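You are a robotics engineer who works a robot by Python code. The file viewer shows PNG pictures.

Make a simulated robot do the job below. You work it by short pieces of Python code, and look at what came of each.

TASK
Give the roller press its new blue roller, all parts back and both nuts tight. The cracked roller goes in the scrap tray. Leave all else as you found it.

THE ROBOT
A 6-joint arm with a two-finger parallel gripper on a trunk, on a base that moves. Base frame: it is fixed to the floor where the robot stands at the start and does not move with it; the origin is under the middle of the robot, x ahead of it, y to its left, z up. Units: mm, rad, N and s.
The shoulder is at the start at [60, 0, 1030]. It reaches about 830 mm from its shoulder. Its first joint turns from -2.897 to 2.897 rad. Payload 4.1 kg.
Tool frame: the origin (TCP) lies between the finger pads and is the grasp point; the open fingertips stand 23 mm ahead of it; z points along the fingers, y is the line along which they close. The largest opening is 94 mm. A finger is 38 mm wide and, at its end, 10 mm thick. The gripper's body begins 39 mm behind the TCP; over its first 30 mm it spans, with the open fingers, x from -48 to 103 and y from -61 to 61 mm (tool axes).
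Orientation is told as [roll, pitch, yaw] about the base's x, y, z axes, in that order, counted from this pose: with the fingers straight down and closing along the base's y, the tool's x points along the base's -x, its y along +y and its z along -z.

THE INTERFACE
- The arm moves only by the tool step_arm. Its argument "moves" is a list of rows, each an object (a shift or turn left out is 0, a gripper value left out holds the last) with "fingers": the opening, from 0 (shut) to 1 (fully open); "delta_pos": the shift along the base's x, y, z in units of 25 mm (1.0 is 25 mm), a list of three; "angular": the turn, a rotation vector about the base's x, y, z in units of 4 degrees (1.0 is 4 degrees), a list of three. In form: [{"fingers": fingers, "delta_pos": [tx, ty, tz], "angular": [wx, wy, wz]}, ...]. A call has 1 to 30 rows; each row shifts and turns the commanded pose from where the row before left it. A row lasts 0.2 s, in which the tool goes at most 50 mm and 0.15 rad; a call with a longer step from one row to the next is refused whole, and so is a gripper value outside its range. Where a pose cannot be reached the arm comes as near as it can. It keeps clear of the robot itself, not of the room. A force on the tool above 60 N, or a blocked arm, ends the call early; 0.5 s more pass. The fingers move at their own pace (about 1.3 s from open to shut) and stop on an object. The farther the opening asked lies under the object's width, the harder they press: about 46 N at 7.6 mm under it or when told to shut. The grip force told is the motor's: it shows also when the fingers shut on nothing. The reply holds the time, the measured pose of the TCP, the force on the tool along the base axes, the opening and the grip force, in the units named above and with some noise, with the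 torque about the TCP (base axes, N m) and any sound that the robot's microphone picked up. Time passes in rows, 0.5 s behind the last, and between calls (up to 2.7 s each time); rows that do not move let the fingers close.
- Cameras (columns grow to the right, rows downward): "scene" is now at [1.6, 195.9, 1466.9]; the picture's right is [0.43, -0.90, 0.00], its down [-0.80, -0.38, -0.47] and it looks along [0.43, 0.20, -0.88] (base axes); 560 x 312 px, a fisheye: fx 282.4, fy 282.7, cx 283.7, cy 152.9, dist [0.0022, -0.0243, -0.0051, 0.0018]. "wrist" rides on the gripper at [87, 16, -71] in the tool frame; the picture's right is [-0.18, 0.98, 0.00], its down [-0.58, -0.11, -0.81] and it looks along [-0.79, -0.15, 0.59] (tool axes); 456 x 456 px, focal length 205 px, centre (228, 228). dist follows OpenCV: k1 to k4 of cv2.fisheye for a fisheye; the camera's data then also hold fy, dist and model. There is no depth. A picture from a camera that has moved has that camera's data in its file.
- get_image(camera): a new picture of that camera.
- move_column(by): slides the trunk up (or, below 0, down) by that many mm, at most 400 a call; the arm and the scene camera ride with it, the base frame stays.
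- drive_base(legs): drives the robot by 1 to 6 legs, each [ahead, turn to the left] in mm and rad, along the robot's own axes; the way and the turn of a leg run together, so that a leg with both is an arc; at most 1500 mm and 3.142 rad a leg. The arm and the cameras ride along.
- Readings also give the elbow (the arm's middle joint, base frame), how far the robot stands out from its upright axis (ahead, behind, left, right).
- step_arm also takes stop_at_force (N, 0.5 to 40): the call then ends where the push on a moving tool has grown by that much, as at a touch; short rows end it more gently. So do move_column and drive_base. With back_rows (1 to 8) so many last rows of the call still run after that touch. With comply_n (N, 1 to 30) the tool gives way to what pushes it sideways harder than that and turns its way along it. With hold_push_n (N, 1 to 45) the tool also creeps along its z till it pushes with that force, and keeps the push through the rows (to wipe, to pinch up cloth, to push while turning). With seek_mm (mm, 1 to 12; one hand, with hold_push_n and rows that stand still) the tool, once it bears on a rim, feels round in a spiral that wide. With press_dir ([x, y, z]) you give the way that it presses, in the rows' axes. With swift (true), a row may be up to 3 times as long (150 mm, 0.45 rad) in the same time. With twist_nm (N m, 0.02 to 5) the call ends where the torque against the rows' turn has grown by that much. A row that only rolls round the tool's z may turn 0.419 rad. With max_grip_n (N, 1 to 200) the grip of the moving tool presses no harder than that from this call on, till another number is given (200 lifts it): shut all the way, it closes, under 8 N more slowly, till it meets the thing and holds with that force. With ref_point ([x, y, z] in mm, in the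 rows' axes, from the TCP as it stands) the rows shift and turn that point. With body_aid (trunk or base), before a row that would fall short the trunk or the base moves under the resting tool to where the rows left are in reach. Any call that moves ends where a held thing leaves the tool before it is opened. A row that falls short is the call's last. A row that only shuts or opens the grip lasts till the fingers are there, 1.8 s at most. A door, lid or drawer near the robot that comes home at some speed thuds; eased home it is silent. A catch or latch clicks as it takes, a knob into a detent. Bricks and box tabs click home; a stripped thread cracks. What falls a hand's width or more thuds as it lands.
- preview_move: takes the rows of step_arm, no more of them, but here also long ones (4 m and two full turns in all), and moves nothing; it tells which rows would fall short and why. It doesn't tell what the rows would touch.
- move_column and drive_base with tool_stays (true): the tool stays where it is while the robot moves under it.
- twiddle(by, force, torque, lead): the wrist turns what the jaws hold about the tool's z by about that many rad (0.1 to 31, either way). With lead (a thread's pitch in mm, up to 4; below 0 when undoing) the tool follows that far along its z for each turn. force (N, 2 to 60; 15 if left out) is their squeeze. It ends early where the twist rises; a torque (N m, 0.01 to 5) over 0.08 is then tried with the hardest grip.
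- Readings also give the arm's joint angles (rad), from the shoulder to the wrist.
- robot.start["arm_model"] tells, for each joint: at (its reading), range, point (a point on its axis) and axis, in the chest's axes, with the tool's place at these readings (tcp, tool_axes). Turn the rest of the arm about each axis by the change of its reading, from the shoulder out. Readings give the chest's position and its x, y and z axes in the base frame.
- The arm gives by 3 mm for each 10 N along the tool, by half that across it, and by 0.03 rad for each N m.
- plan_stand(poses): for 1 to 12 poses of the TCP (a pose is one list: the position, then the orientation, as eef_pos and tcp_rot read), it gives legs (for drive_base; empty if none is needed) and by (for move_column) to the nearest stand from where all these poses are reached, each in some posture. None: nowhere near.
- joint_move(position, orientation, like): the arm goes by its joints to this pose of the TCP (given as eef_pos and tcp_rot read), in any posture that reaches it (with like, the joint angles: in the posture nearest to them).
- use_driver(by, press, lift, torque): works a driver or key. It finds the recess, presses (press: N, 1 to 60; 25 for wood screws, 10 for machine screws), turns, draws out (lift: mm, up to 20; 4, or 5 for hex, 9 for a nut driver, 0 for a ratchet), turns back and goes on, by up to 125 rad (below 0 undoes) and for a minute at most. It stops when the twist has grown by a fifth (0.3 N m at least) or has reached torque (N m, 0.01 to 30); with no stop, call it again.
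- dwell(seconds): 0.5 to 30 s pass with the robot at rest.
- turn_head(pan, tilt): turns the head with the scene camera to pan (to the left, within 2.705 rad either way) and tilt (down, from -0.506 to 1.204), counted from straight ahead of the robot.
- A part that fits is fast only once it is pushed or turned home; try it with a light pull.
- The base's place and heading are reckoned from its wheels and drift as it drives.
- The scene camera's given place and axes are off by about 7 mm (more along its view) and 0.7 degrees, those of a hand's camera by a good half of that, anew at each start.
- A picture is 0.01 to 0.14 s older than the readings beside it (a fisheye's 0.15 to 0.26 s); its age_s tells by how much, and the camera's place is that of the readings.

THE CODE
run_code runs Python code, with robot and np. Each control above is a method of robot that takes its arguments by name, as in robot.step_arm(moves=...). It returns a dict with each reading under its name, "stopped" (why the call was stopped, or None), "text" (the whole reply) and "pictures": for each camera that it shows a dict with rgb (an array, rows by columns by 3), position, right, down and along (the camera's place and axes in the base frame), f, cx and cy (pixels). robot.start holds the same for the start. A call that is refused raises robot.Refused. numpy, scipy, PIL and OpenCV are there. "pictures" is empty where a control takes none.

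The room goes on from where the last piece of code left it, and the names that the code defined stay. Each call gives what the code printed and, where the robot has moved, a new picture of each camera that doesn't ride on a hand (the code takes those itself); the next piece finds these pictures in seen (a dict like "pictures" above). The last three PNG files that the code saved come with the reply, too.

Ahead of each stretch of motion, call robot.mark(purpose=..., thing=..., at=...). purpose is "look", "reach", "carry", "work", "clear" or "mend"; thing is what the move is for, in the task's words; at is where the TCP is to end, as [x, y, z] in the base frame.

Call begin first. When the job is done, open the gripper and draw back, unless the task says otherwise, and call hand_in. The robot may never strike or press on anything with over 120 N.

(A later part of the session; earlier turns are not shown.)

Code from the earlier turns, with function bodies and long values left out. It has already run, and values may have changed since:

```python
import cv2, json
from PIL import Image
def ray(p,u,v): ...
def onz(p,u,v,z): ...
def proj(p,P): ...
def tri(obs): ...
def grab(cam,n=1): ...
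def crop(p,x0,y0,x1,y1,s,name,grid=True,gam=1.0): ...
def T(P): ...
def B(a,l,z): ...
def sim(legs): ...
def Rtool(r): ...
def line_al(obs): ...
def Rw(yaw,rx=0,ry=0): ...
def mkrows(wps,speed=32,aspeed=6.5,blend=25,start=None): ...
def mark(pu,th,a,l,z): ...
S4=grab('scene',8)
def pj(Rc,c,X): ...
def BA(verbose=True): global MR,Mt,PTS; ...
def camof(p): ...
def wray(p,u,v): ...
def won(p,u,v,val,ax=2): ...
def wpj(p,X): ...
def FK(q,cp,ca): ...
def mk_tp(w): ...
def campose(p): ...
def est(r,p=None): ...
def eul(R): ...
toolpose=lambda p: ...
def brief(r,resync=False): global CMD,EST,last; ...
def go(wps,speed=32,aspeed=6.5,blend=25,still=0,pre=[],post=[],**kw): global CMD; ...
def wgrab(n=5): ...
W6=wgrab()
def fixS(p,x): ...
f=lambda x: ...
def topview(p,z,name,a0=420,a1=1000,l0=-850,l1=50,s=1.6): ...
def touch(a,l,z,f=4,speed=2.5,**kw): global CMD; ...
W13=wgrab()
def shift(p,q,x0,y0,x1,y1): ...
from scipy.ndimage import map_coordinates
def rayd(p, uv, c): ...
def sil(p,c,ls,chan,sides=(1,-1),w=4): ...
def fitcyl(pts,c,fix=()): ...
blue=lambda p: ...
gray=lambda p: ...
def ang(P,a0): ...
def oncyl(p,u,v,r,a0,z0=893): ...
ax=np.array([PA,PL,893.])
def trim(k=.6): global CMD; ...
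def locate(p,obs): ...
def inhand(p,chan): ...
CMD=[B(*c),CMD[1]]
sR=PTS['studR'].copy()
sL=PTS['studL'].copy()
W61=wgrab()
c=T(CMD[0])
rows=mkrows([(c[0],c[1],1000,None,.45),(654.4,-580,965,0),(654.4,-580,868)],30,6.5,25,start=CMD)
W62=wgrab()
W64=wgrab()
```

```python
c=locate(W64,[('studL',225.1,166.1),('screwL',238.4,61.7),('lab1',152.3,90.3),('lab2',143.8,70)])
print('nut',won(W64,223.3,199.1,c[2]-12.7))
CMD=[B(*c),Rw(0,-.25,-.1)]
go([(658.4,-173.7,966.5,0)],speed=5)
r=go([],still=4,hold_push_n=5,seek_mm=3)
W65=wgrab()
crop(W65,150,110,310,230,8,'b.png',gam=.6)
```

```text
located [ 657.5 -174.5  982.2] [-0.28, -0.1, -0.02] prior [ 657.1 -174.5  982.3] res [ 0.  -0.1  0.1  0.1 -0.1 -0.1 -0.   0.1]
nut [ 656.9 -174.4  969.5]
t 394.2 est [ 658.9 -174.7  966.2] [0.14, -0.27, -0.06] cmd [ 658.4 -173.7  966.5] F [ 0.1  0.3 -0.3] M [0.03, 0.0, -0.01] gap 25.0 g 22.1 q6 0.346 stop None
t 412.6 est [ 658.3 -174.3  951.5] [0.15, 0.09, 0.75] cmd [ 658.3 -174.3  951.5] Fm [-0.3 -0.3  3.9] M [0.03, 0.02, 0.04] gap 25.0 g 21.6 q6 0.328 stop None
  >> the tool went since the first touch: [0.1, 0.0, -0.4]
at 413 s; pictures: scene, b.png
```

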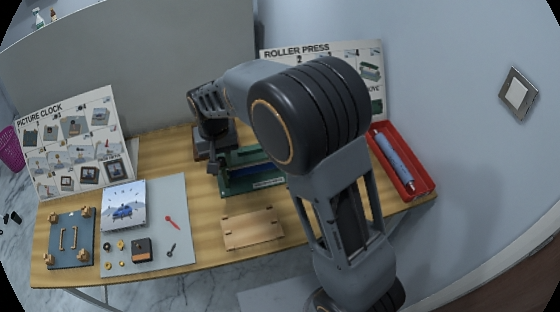

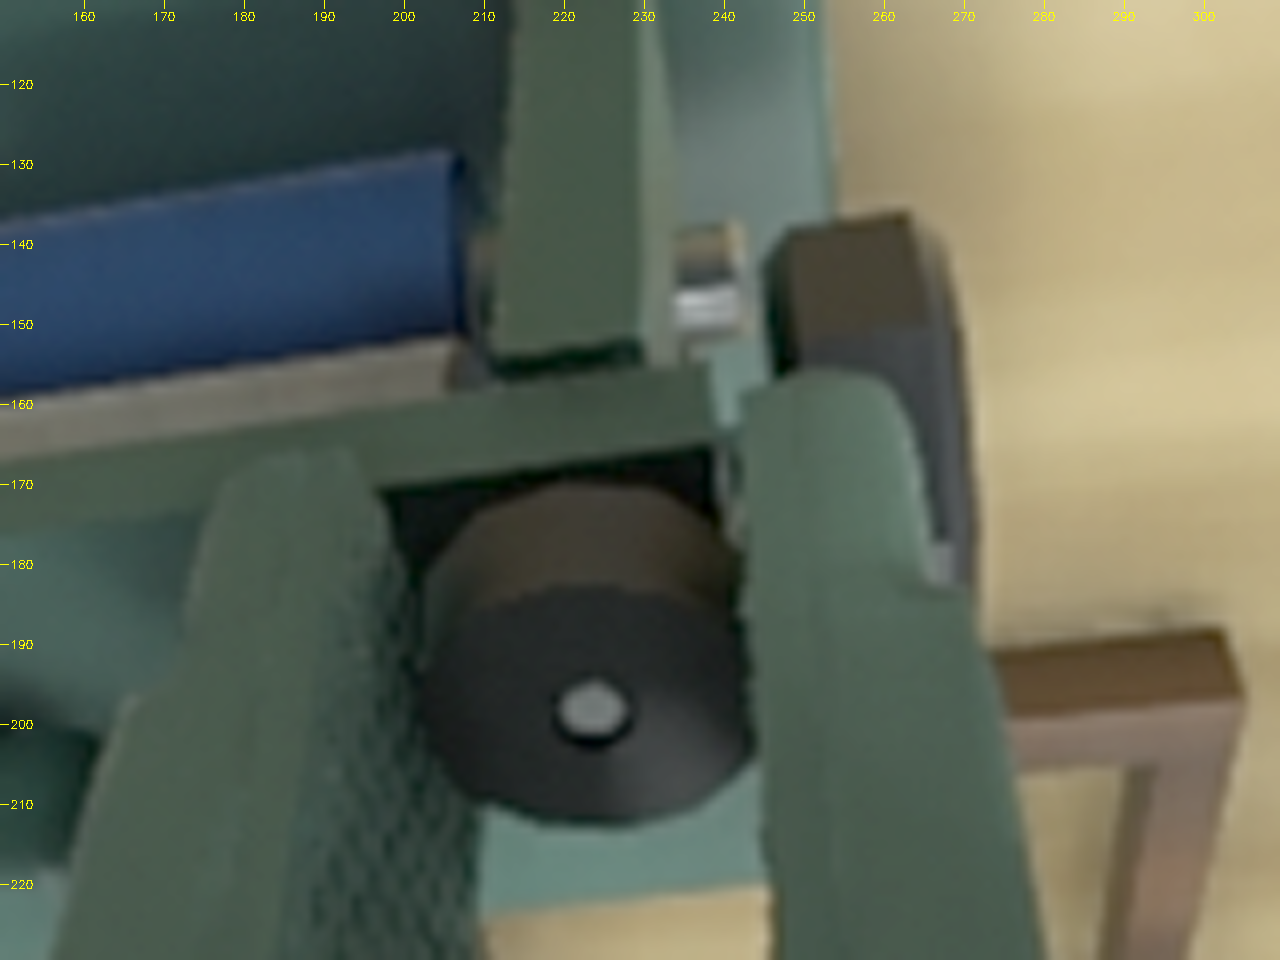

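```python
mark('work','left nut',sL[0],sL[1],947)
go([],still=1,max_grip_n=200)
brief(robot.twiddle(by=31,lead=1.0,torque=0.6,force=20),True)
W66=wgrab()
crop(W66,150,110,310,240,8,'b.png',gam=.6)
```

```text
t 413.2 est [ 658.3 -174.2  951.8] [0.26, 0.11, 0.76] cmd [ 658.3 -174.3  951.5] Fm [-4.5  5.9  4.6] M [0.06, 0.03, 0.02] gap 24.7 g 44.3 q6 0.326 stop None
t 477.1 est [ 656.9 -173.1  946.1] [0.36, -0.83, -129.72] cmd [ 656.9 -173.1  946.1] Fm [-0.  -0.2  0.2] M [0.04, -0.01, -0.02] gap 39.2 g 0.1 q6 2.609 stop None
  >> fingers rolled: 27.402
  >> strokes: 10
at 477 s; pictures: scene, b.png
```

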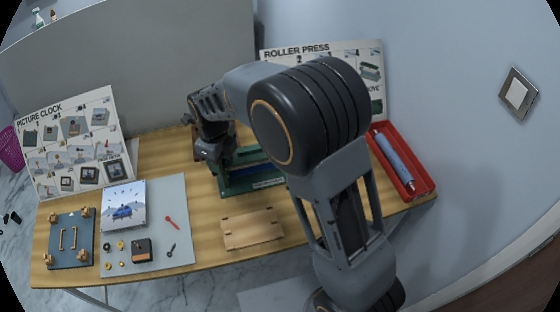

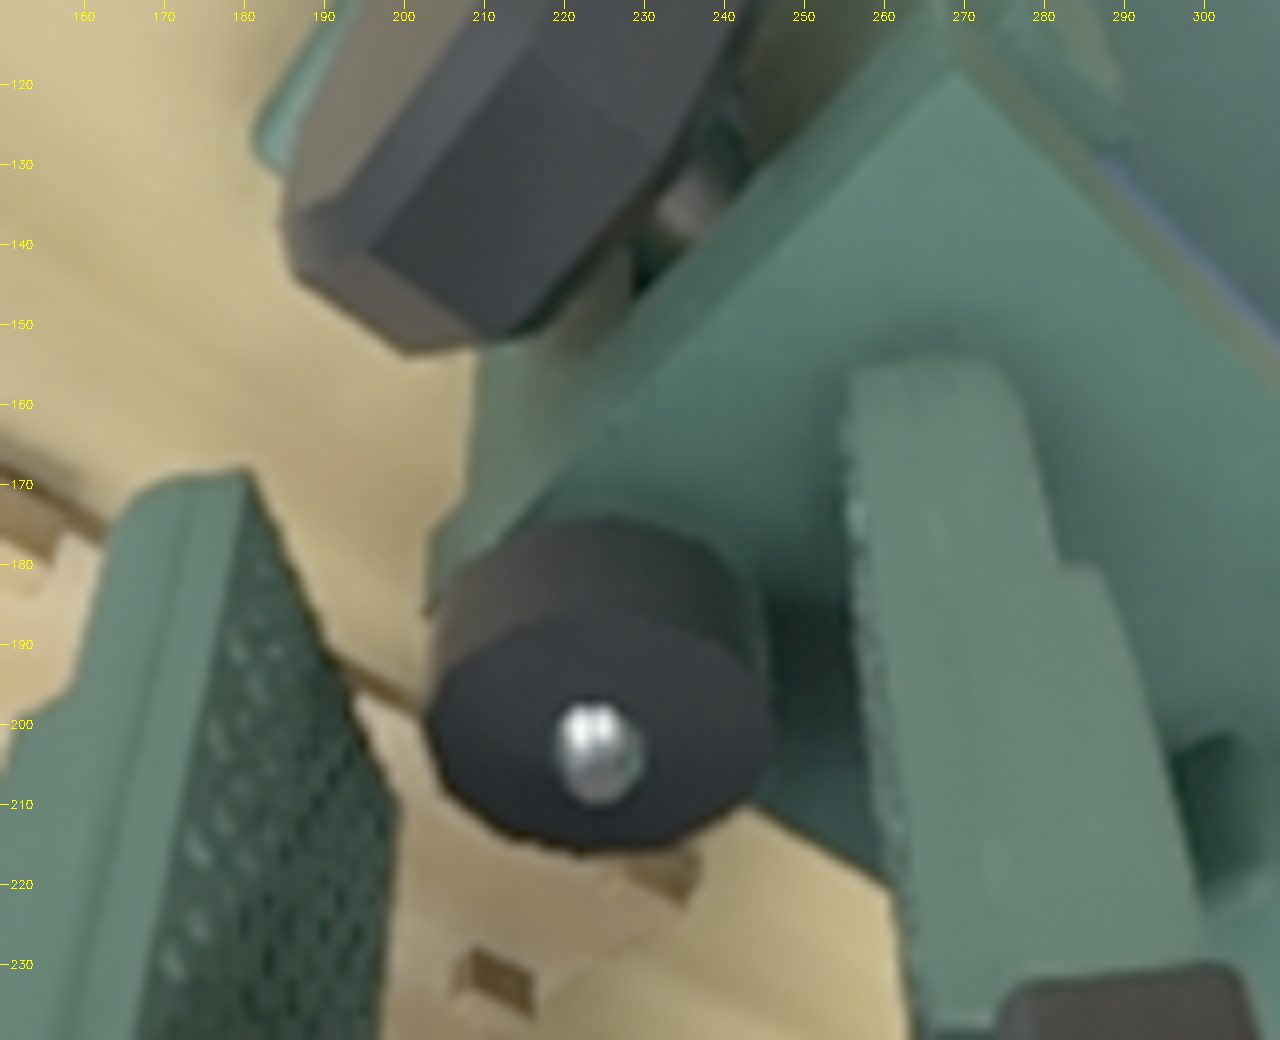

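```python
brief(robot.twiddle(by=3,lead=1.0,torque=0.6,force=20),True)
W67=wgrab()
crop(W67,150,110,310,240,8,'b.png',gam=.6)
```

```text
t 492.6 est [ 657.4 -173.4  945.8] [0.42, -0.88, -122.35] cmd [ 657.4 -173.4  945.8] Fm [0.3 0.4 0.1] M [0.0, 0.0, -0.02] gap 39.2 g 0.0 q6 2.482 stop None
  >> fingers rolled: 3.002
  >> strokes: 3
at 493 s; pictures: scene, b.png
```

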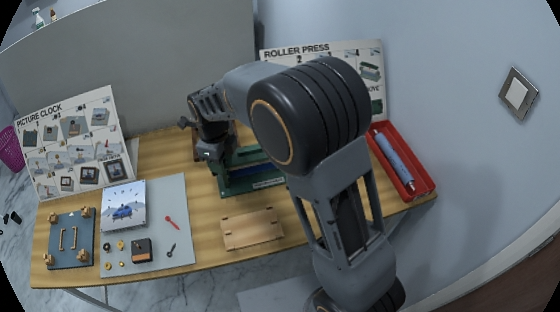

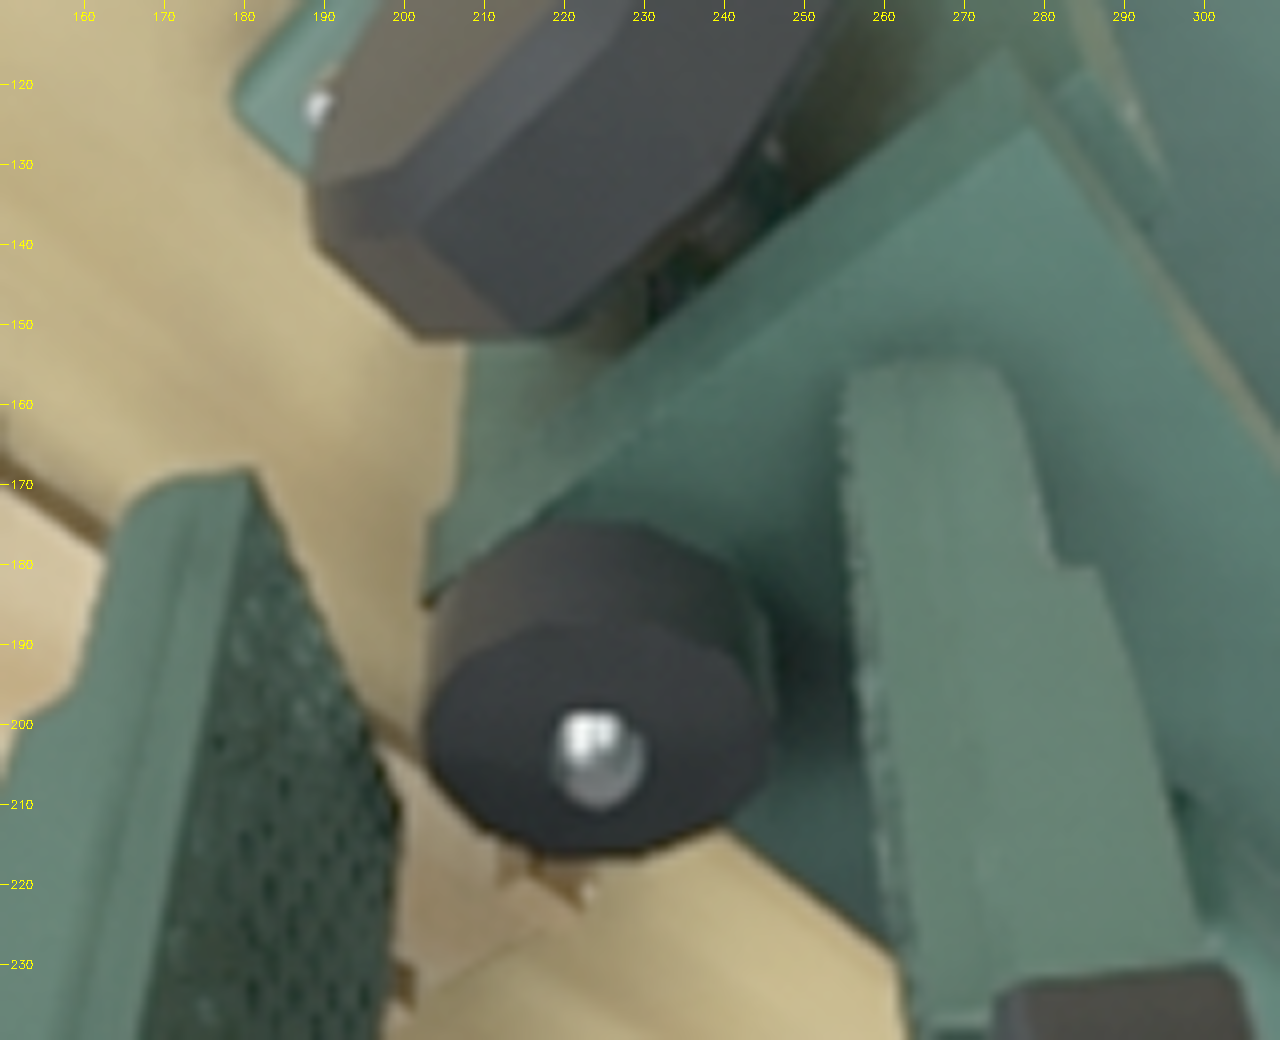

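```python
def nutphase(p,tip,name):
    c=won(p,*tip,938.2);topview(p,935.0,name,c[0]-17,c[0]+17,c[1]-17,c[1]+17,16)
    return np.array(Image.open(name))
Image.fromarray(np.hstack([nutphase(W66,(224.2,206.8),'t.png'),nutphase(W67,(224.3,207.3),'t.png'),nutphase(W61,(223.7,207.6),'t.png')])).save('a.png')
import os;os.remove('t.png')
go([],pre=[dict(fingers=0)],still=2)
r=go([],pre=[dict(angular=[0,0,-.25])]*8,still=2,twist_nm=0.6)
W68=wgrab()
```

```text
t 493.8 est [ 657.4 -173.3  945.8] [0.42, -0.88, -122.36] cmd [ 657.4 -173.4  945.8] Fm [ 0.3 -0.2  0.2] M [-0.17, -0.11, -0.06] gap 24.5 g 45.9 q6 2.482 stop None
t 496.3 est [ 657.5 -173.5  945.6] [0.42, -0.99, -129.94] cmd [ 657.4 -173.4  945.8] Fm [ 0.6  2.  -0.3] M [0.01, 0.04, 0.03] gap 24.1 g 45.7 q6 2.613 stop None
at 496 s; pictures: scene, a.png
```

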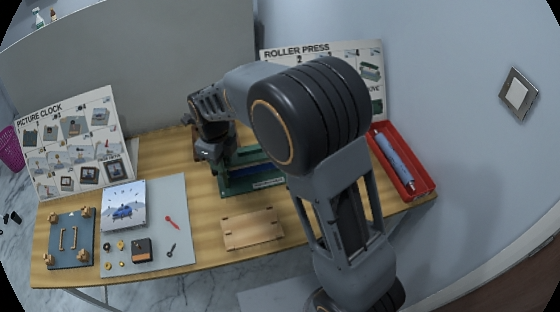

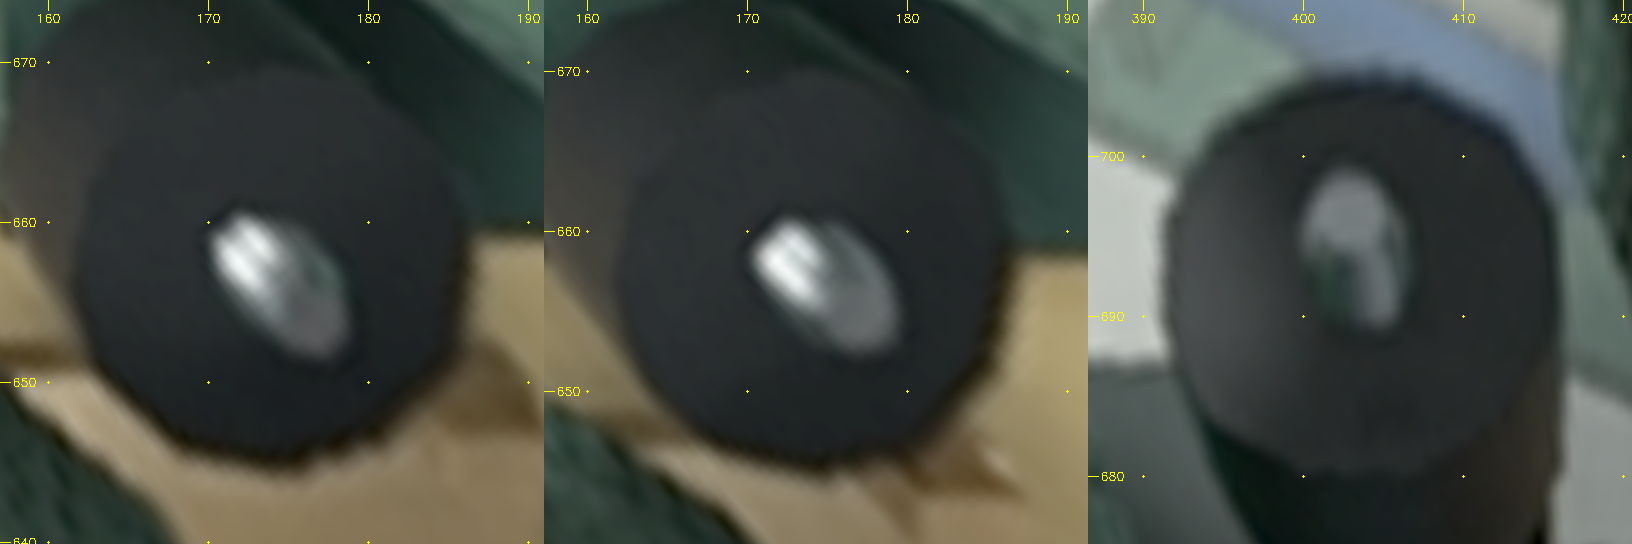

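```python
def prof(p,tip,zt=934.6):
    c=won(p,*tip,938.2);th=np.radians(np.arange(0,360,2));rs=np.arange(10.5,14.6,.1);g=p['rgb'].astype(float);out=[]
    for t in th:
        uv=np.array([wpj(p,(c[0]+r*np.cos(t),c[1]+r*np.sin(t),zt)) for r in rs])
        v=np.stack([map_coordinates(g[...,k],[uv[:,1],uv[:,0]],order=1) for k in range(3)],1).mean(1)
        con=v[-4:].mean()-v[:4].mean();f=(v-v[:4].mean())/(con+1e-6)
        out.append((rs[-1]-f.clip(0,1).sum()*.1,con))
    return th,np.array(out)
import matplotlib;matplotlib.use('Agg');import matplotlib.pyplot as plt
fig,ax=plt.subplots(figsize=(13,6))
for n,p,tip in [('66',W66,(224.2,206.8)),('67',W67,(224.3,207.3)),('68',W68,(224,207.3)),('61R',W61,(223.7,207.6)),('6',W6,(224.9,204)),('13R',W13,(223.8,202.3))]:
    th,o=prof(p,tip);m=o[:,1]>30;t=th[m];rr=o[m,0]
    res=[]
    for K in (12,14,16):
        A=np.stack([t*0+1,np.cos(t),np.sin(t),np.cos(K*t),np.sin(K*t)],1);x=np.linalg.lstsq(A,rr,rcond=None)[0];res.append((K,round(np.hypot(x[3],x[4]),2),round(np.degrees(np.arctan2(x[4],x[3]))/K,1)))
    print(n,m.sum(),np.array(res).tolist(),'mean r',rr.mean().round(2));ax.plot(np.degrees(t),rr,'.-',label=n)
ax.legend();fig.savefig('a.png')
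crop(W68,180,150,270,240,10,'b.png',gam=.5)
```

```text
Traceback (most recent call last):
  File "code74", line 10, in <module>
    import matplotlib;matplotlib.use('Agg');import matplotlib.pyplot as plt
    ^^^^^^^^^^^^^^^^^
ModuleNotFoundError: No module named 'matplotlib'
at 496 s; pictures: none, as the robot has not moved
```

```python
im=np.full((900,1440,3),255,np.uint8)
for j,(n,p,tip) in enumerate([('66',W66,(224.2,206.8)),('67',W67,(224.3,207.3)),('68',W68,(224,207.3)),('61R',W61,(223.7,207.6)),('6',W6,(224.9,204)),('13R',W13,(223.8,202.3))]):
    th,o=prof(p,tip);m=o[:,1]>30;t=th[m];rr=o[m,0]
    res=[]
    for K in (12,14,16):
        A=np.stack([t*0+1,np.cos(t),np.sin(t),np.cos(K*t),np.sin(K*t)],1);x=np.linalg.lstsq(A,rr,rcond=None)[0];res.append((K,round(np.hypot(x[3],x[4]),2),round(np.degrees(np.arctan2(x[4],x[3]))/K,1)))
    print(n,m.sum(),np.array(res).tolist(),'mean r',rr.mean().round(2))
    for a,b in zip(np.degrees(t),rr):cv2.circle(im,(int(a*4),int(75+150*j-(b-12.5)*80)),3,(0,0,200),-1)
    cv2.putText(im,n,(5,20+150*j),0,.6,(0,0,0),1)
Image.fromarray(im).save('a.png')
crop(W68,180,150,270,240,10,'b.png',gam=.5)
```

```text
66 89 [[12.0, 0.19, 3.7], [14.0, 0.01, -12.2], [16.0, 0.05, 7.7]] mean r 12.95
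67 75 [[12.0, 0.02, -0.9], [14.0, 0.05, 6.9], [16.0, 0.04, -4.7]] mean r 13.12
68 71 [[12.0, 0.31, -12.0], [14.0, 0.08, -12.6], [16.0, 0.04, 7.6]] mean r 12.56
61R 116 [[12.0, 0.09, 12.8], [14.0, 0.04, -10.6], [16.0, 0.04, 0.1]] mean r 12.96
6 70 [[12.0, 0.13, 0.0], [14.0, 0.02, 0.9], [16.0, 0.02, 6.5]] mean r 12.94
13R 114 [[12.0, 0.02, -4.5], [14.0, 0.06, 1.2], [16.0, 0.06, -5.0]] mean r 13.05
at 496 s; pictures: a.png, b.png
```

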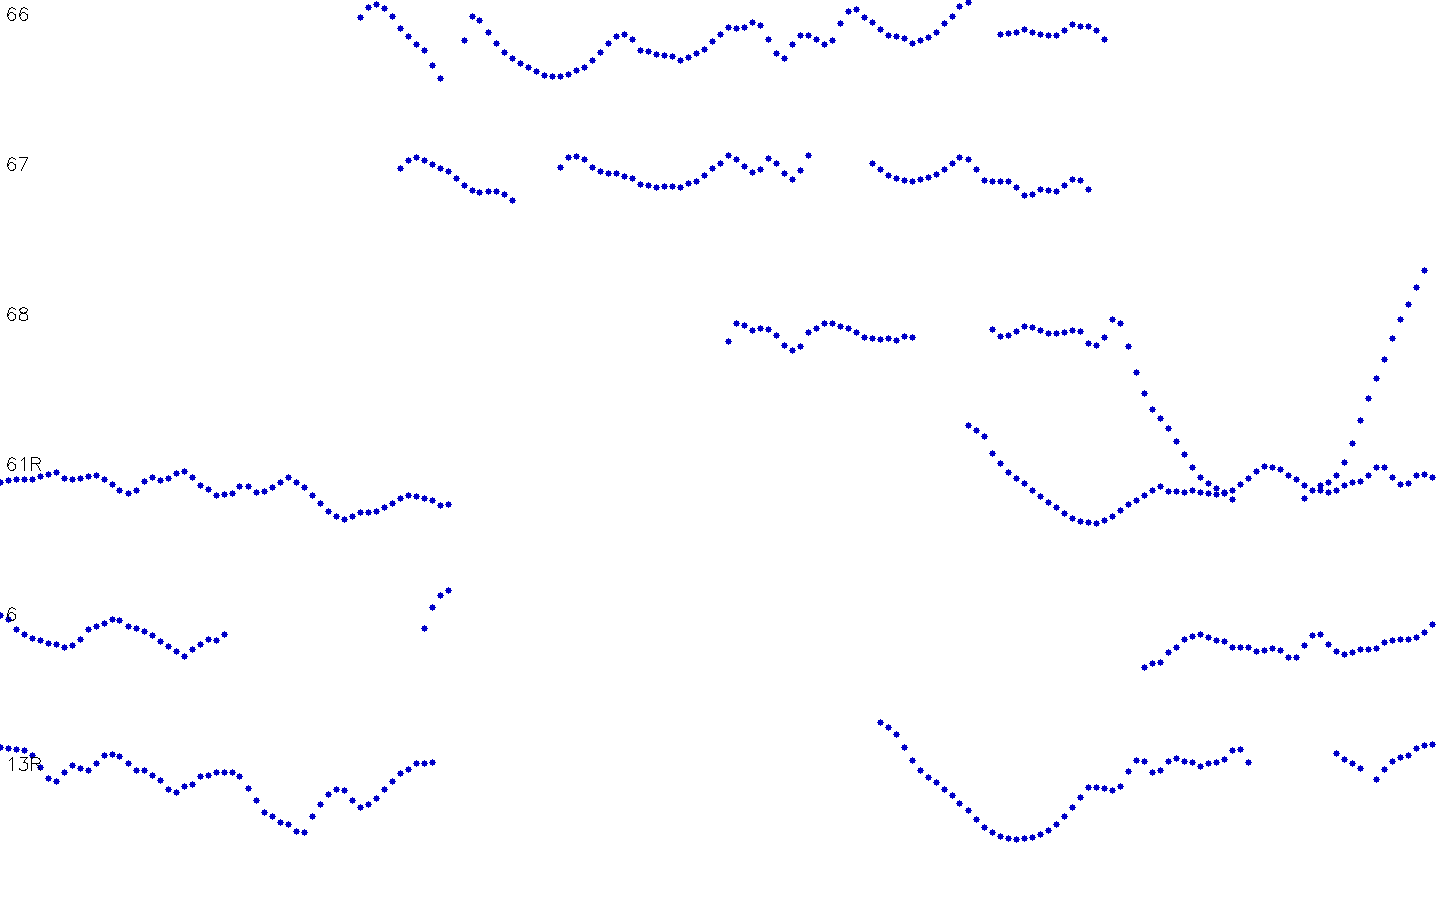

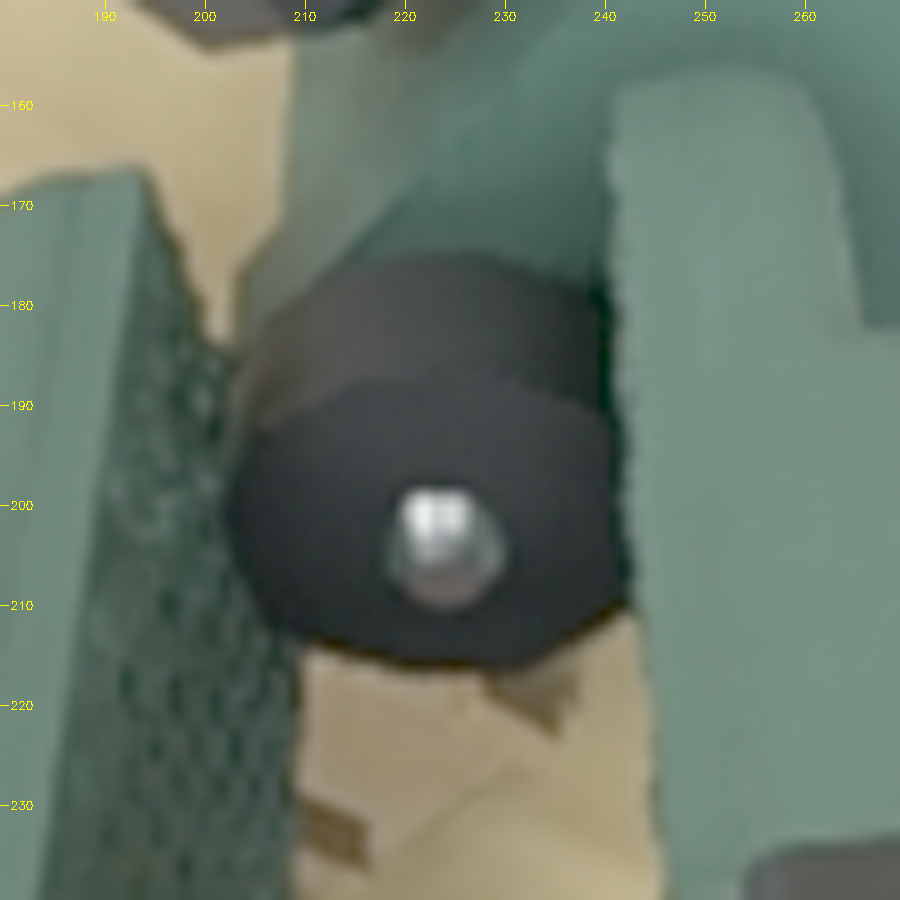

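```python
r=go([],pre=[dict(angular=[0,0,-.75])]*5,twist_nm=0.3);print(r['text'])
W69=wgrab(8)
Image.fromarray(np.hstack([cv2.resize((255*(p['rgb'][165:225,195:255]/255.)**.5).astype(np.uint8),None,fx=9,fy=9,interpolation=cv2.INTER_CUBIC) for p in (W67,W68,W69)])).save('b.png')
Image.fromarray(np.hstack([nutphase(W67,(224.3,207.3),'t.png'),nutphase(W68,(224,207.3),'t.png'),nutphase(W69,(224,207.3),'t.png')])).save('a.png');os.remove('t.png')
```

```text
t 497.9 est [ 657.1 -173.7  945.8] [0.24, -0.9, -142.28] cmd [ 657.1 -173.7  945.8] F [-0.6 -0.2  0.7] M [0.14, 0.05, -0.29] gap 23.0 g 45.5 q6 2.833 stop stopped in row 5: the torque grew by the amount asked; the commanded pose is now the measured one
  >> stopped in row 5: the torque grew by the amount asked; the commanded pose is now the measured one
t: 497.9
eef_pos: [598.9, 322.0, 945.9]
tcp_rot: [0.006, 0.015, -1.73]
force: [-0.3, -0.5, 0.7]
ft_torque: [0.07, 0.13, -0.29]
finger_gap: 23.0
gripper_force: 45.5
joint angles: [-0.353, 0.433, 0.0, 1.792, -0.002, 0.901, 2.833]
elbow: [467.5, 62.8, 1299.6]
joints allow a turn about the tool's z of: [0.175, -5.76]
trunk travel left (down, up): [-460.0, 130.0]
robot x, y, heading: [348.4, -123.0, 0.748]
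stands out: [594.0, 259.0, 273.0, 268.0]
chest position: [347.2, -123.8, 1029.6]
chest axes: [[0.733, 0.6802, 0.0], [-0.6802, 0.733, -0.0001], [0.0, 0.0, 1.0]]
head pan, tilt: [-0.3, 0.852]
stopped in row 5: the torque grew by the amount asked; the commanded pose is now the measured one
at 498 s; pictures: scene, b.png, a.png
```

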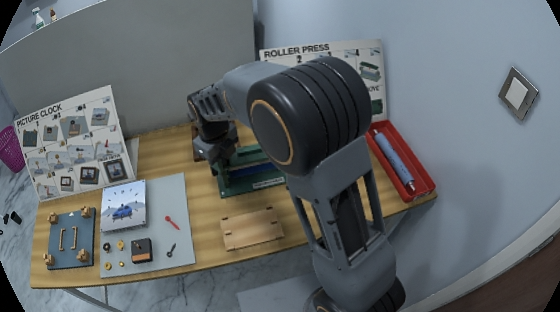

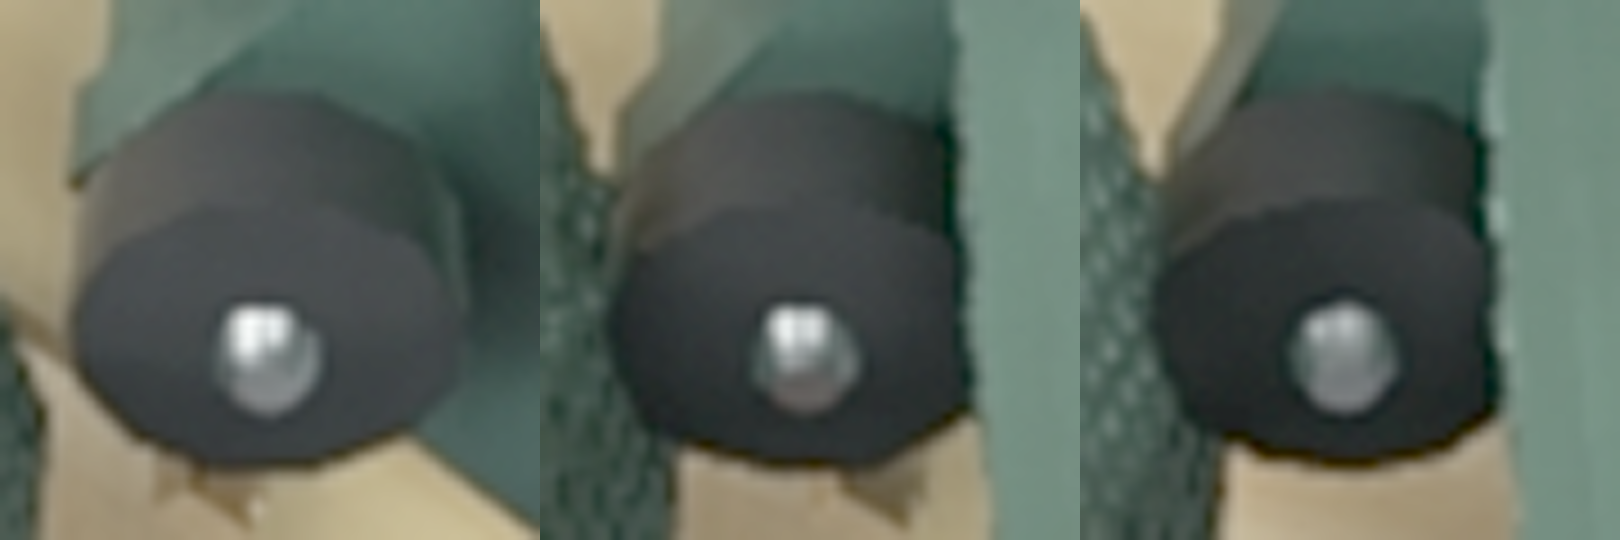

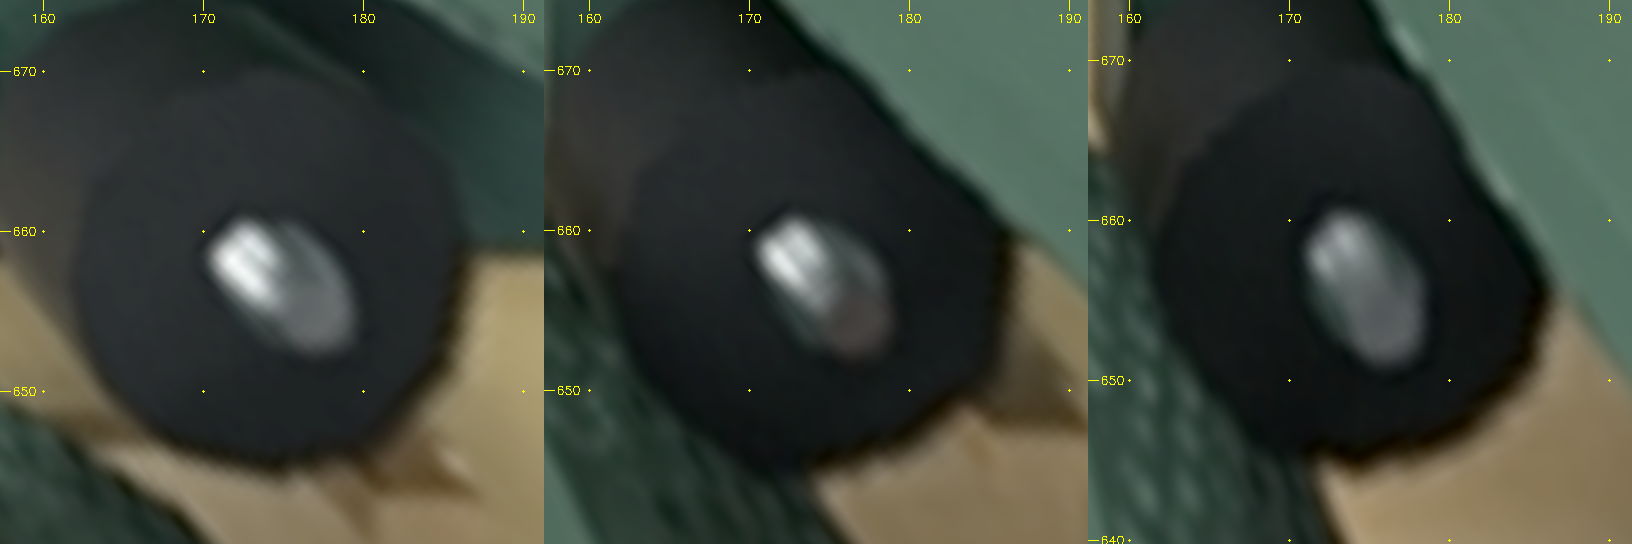

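```python
go([],pre=[dict(fingers=.42)])
go([(658,-173.9,946.3,-75)],aspeed=8)
brief(robot.twiddle(by=1.5,lead=1.0,torque=0.5,force=45),True)
W70=wgrab(8)
crop(W70,150,110,310,240,8,'b.png',gam=.6)
Image.fromarray(np.hstack([nutphase(W67,(224.3,207.3),'t.png'),nutphase(W70,tuple(wpj(W70,sL)),'t.png')])).save('a.png');os.remove('t.png')
```

```text
t 498.6 est [ 657.  -173.5  945.3] [0.35, -0.94, -141.57] cmd [ 657.1 -173.7  945.8] Fm [ 0.2 -0.3  0.1] M [0.02, -0.03, -0.03] gap 39.0 g 0.1 q6 2.819 stop None
t 501.2 est [ 657.9 -174.   946.1] [0.09, 0.02, -73.91] cmd [ 658.  -173.9  946.3] F [ 0.4 -0.4  0.1] M [-0.04, -0.01, -0.02] gap 39.0 g 0.0 q6 1.635 stop None
t 510.2 est [ 657.6 -173.7  945.3] [-0.06, 0.1, -63.34] cmd [ 657.6 -173.7  945.3] Fm [-0.1 -0.2  0.2] M [0.02, 0.02, 0.03] gap 39.0 g 0.0 q6 1.452 stop the twist at the wrist rose to the torque asked for
  >> fingers rolled: 0.733
  >> strokes: 2
  >> stopped: the twist at the wrist rose to the torque asked for
at 510 s; pictures: scene, b.png, a.png
```

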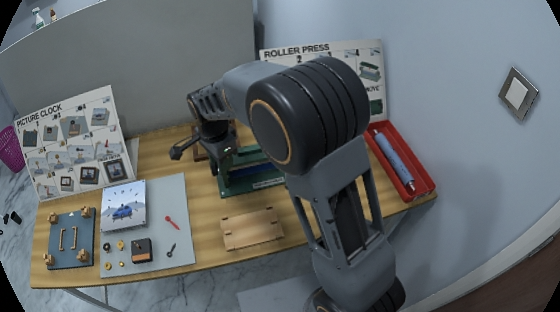

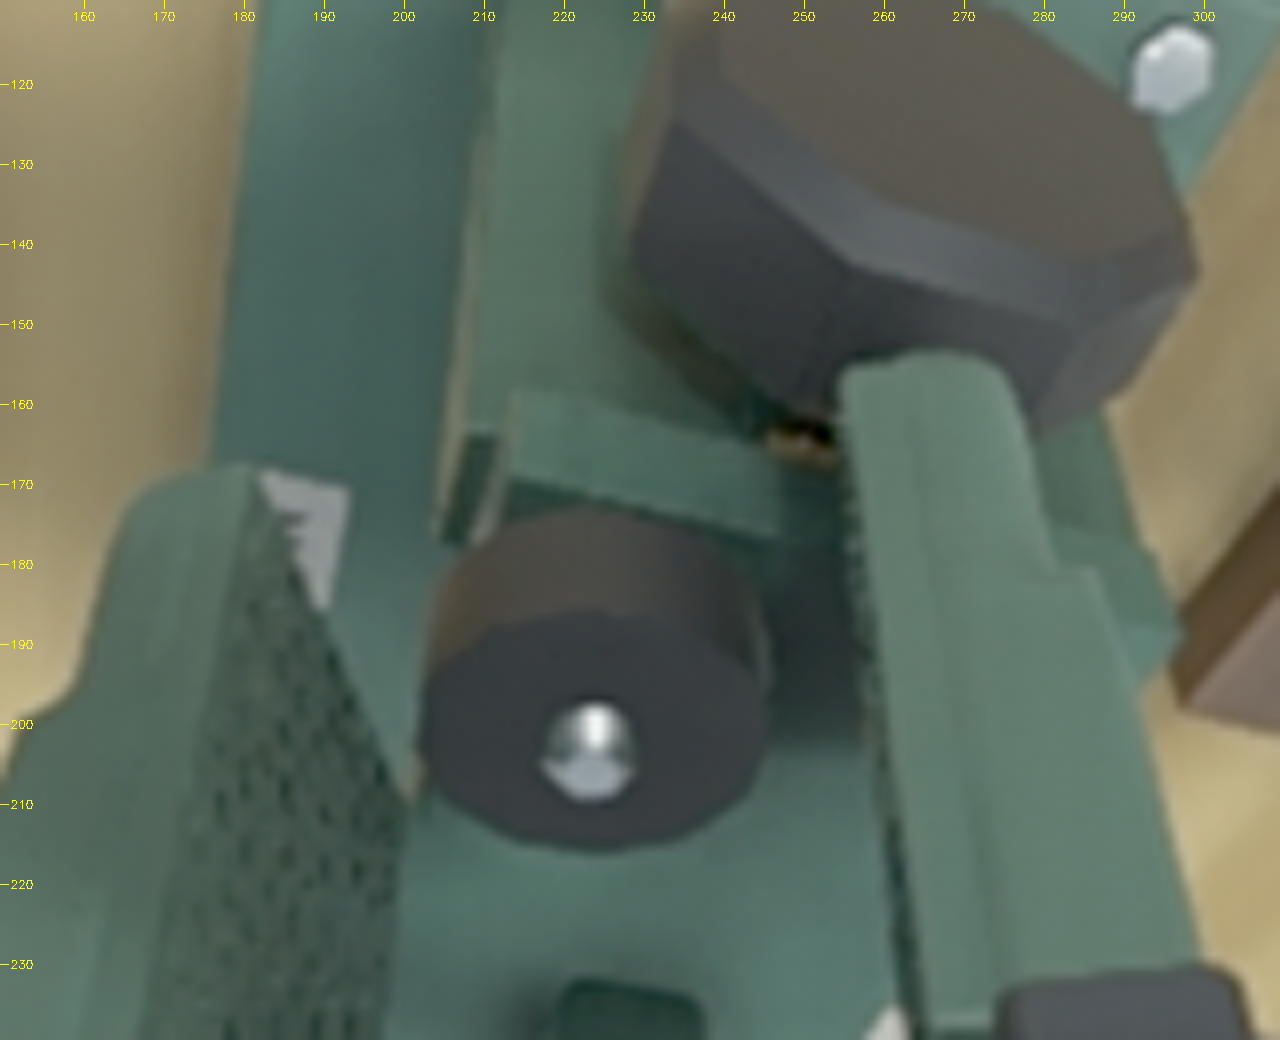

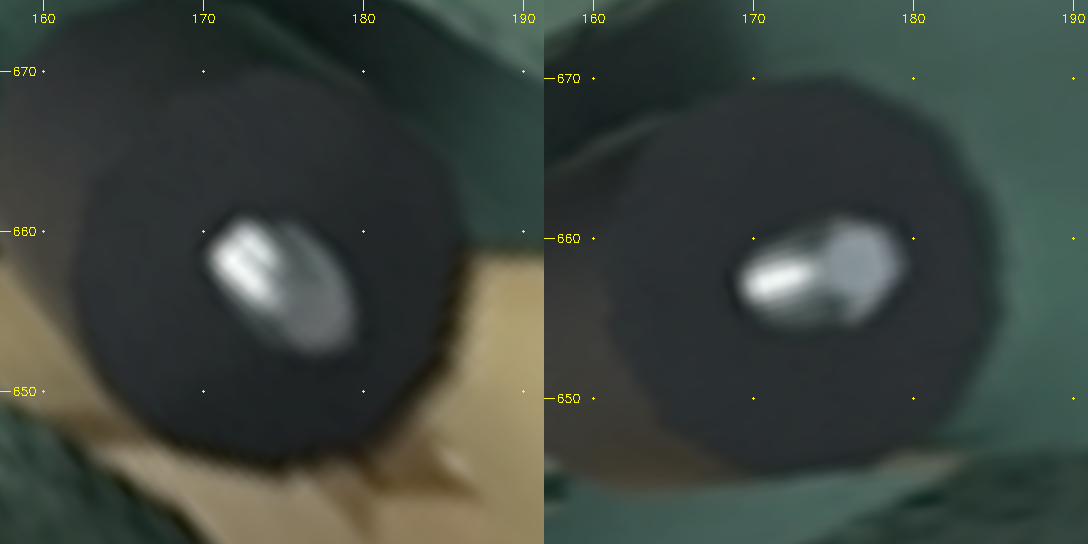

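```python
c=T(CMD[0])
mark('clear','roller press',570,-265,1090)
go([(c[0],c[1],1000),(570,-265,1090,0,1.0)],blend=25,still=3)
WF=wgrab(8);SF=grab('scene',8)
crop(WF,0,0,456,280,3,'a.png',gam=.7)
Image.fromarray(np.vstack([cv2.resize(p['rgb'][100:300,10:460],None,fx=3,fy=3,interpolation=cv2.INTER_CUBIC) for p in (S4,SF)])).save('b.png')
```

```text
t 513.7 est [ 570.2 -266.  1090.1] [-0.16, 0.06, 0.16] cmd [ 570. -265. 1090.] Fm [-0.4 -0.5 -0.3] M [0.0, 0.0, -0.01] gap 93.3 g 0.0 q6 0.18 stop None
at 514 s; pictures: scene, a.png, b.png
```

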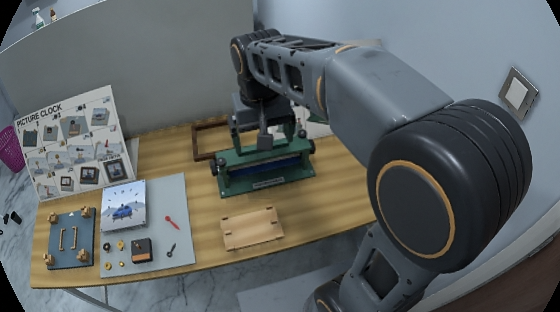

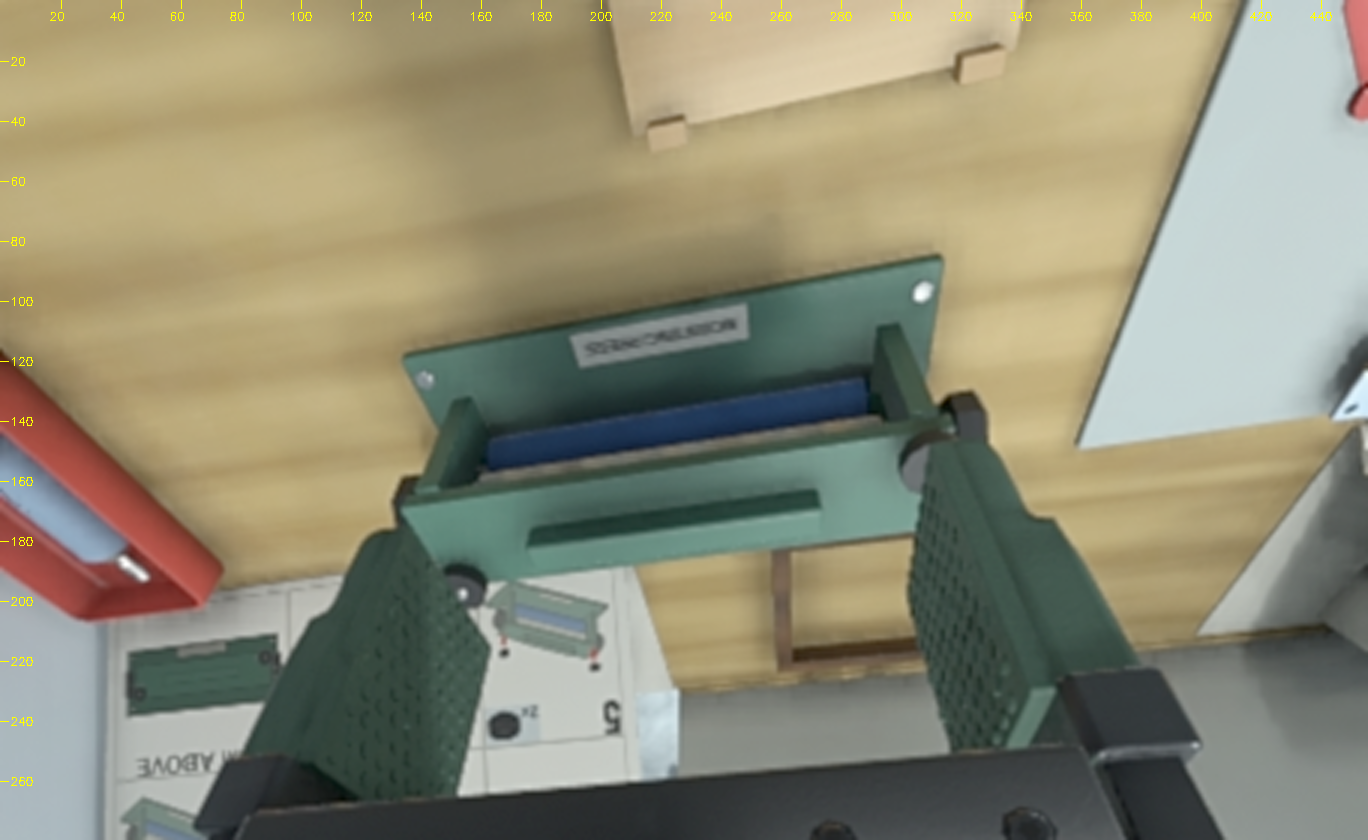

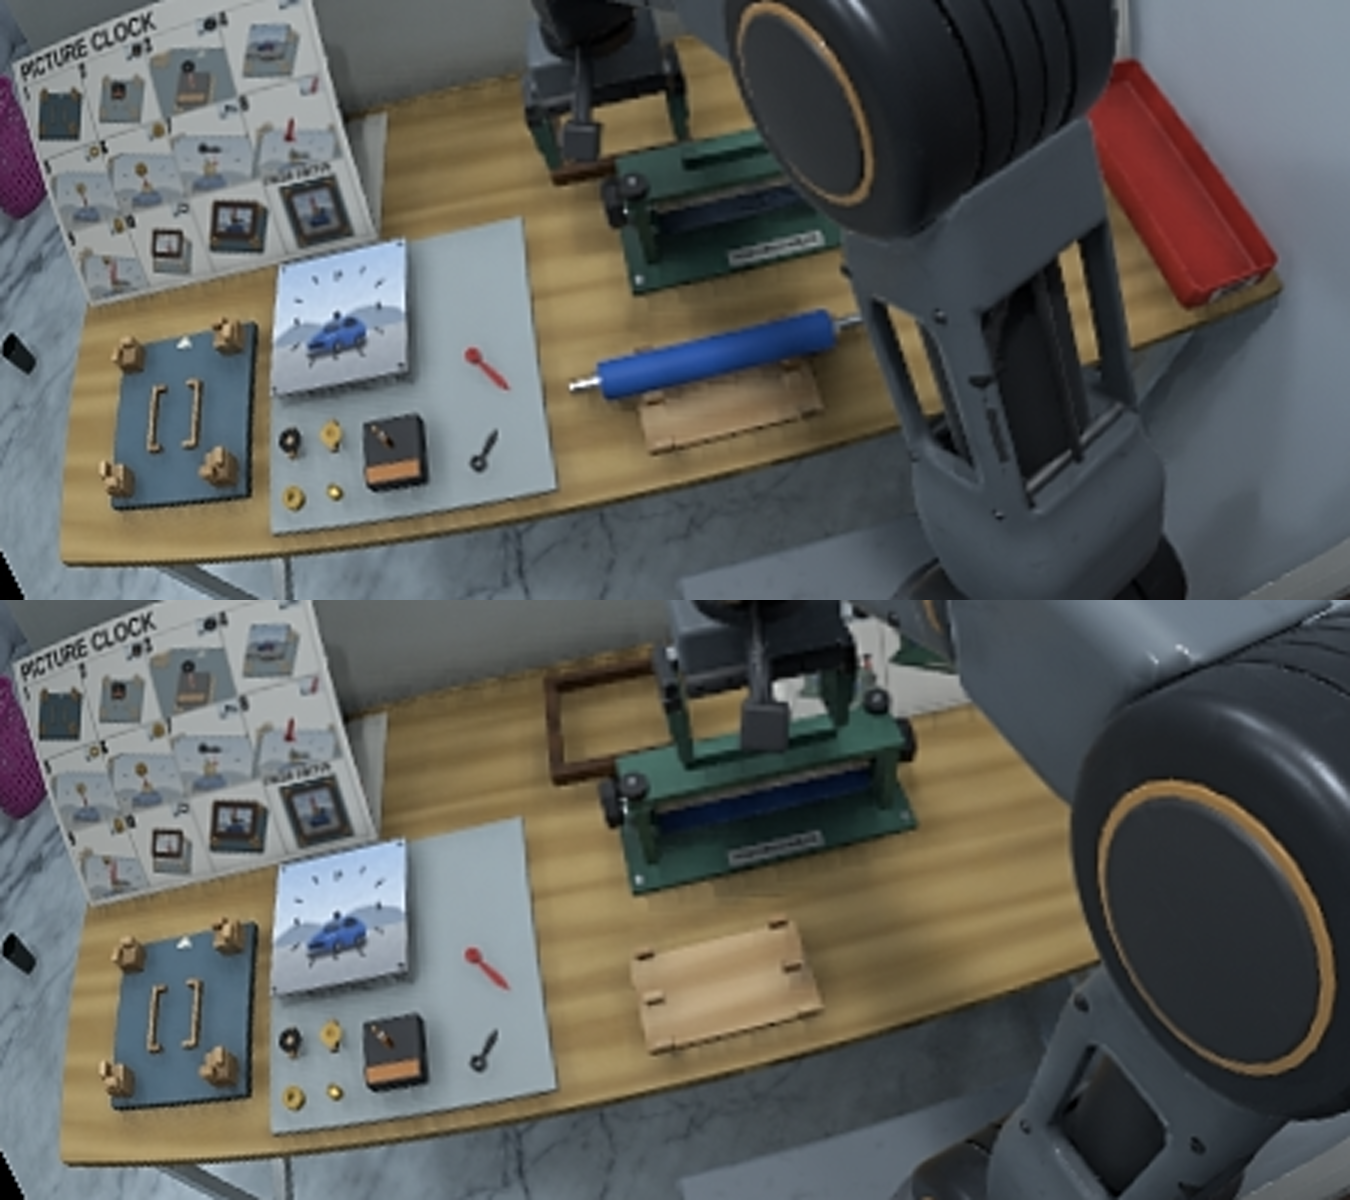

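Request:
hand_in()

```text
Handed in.
```

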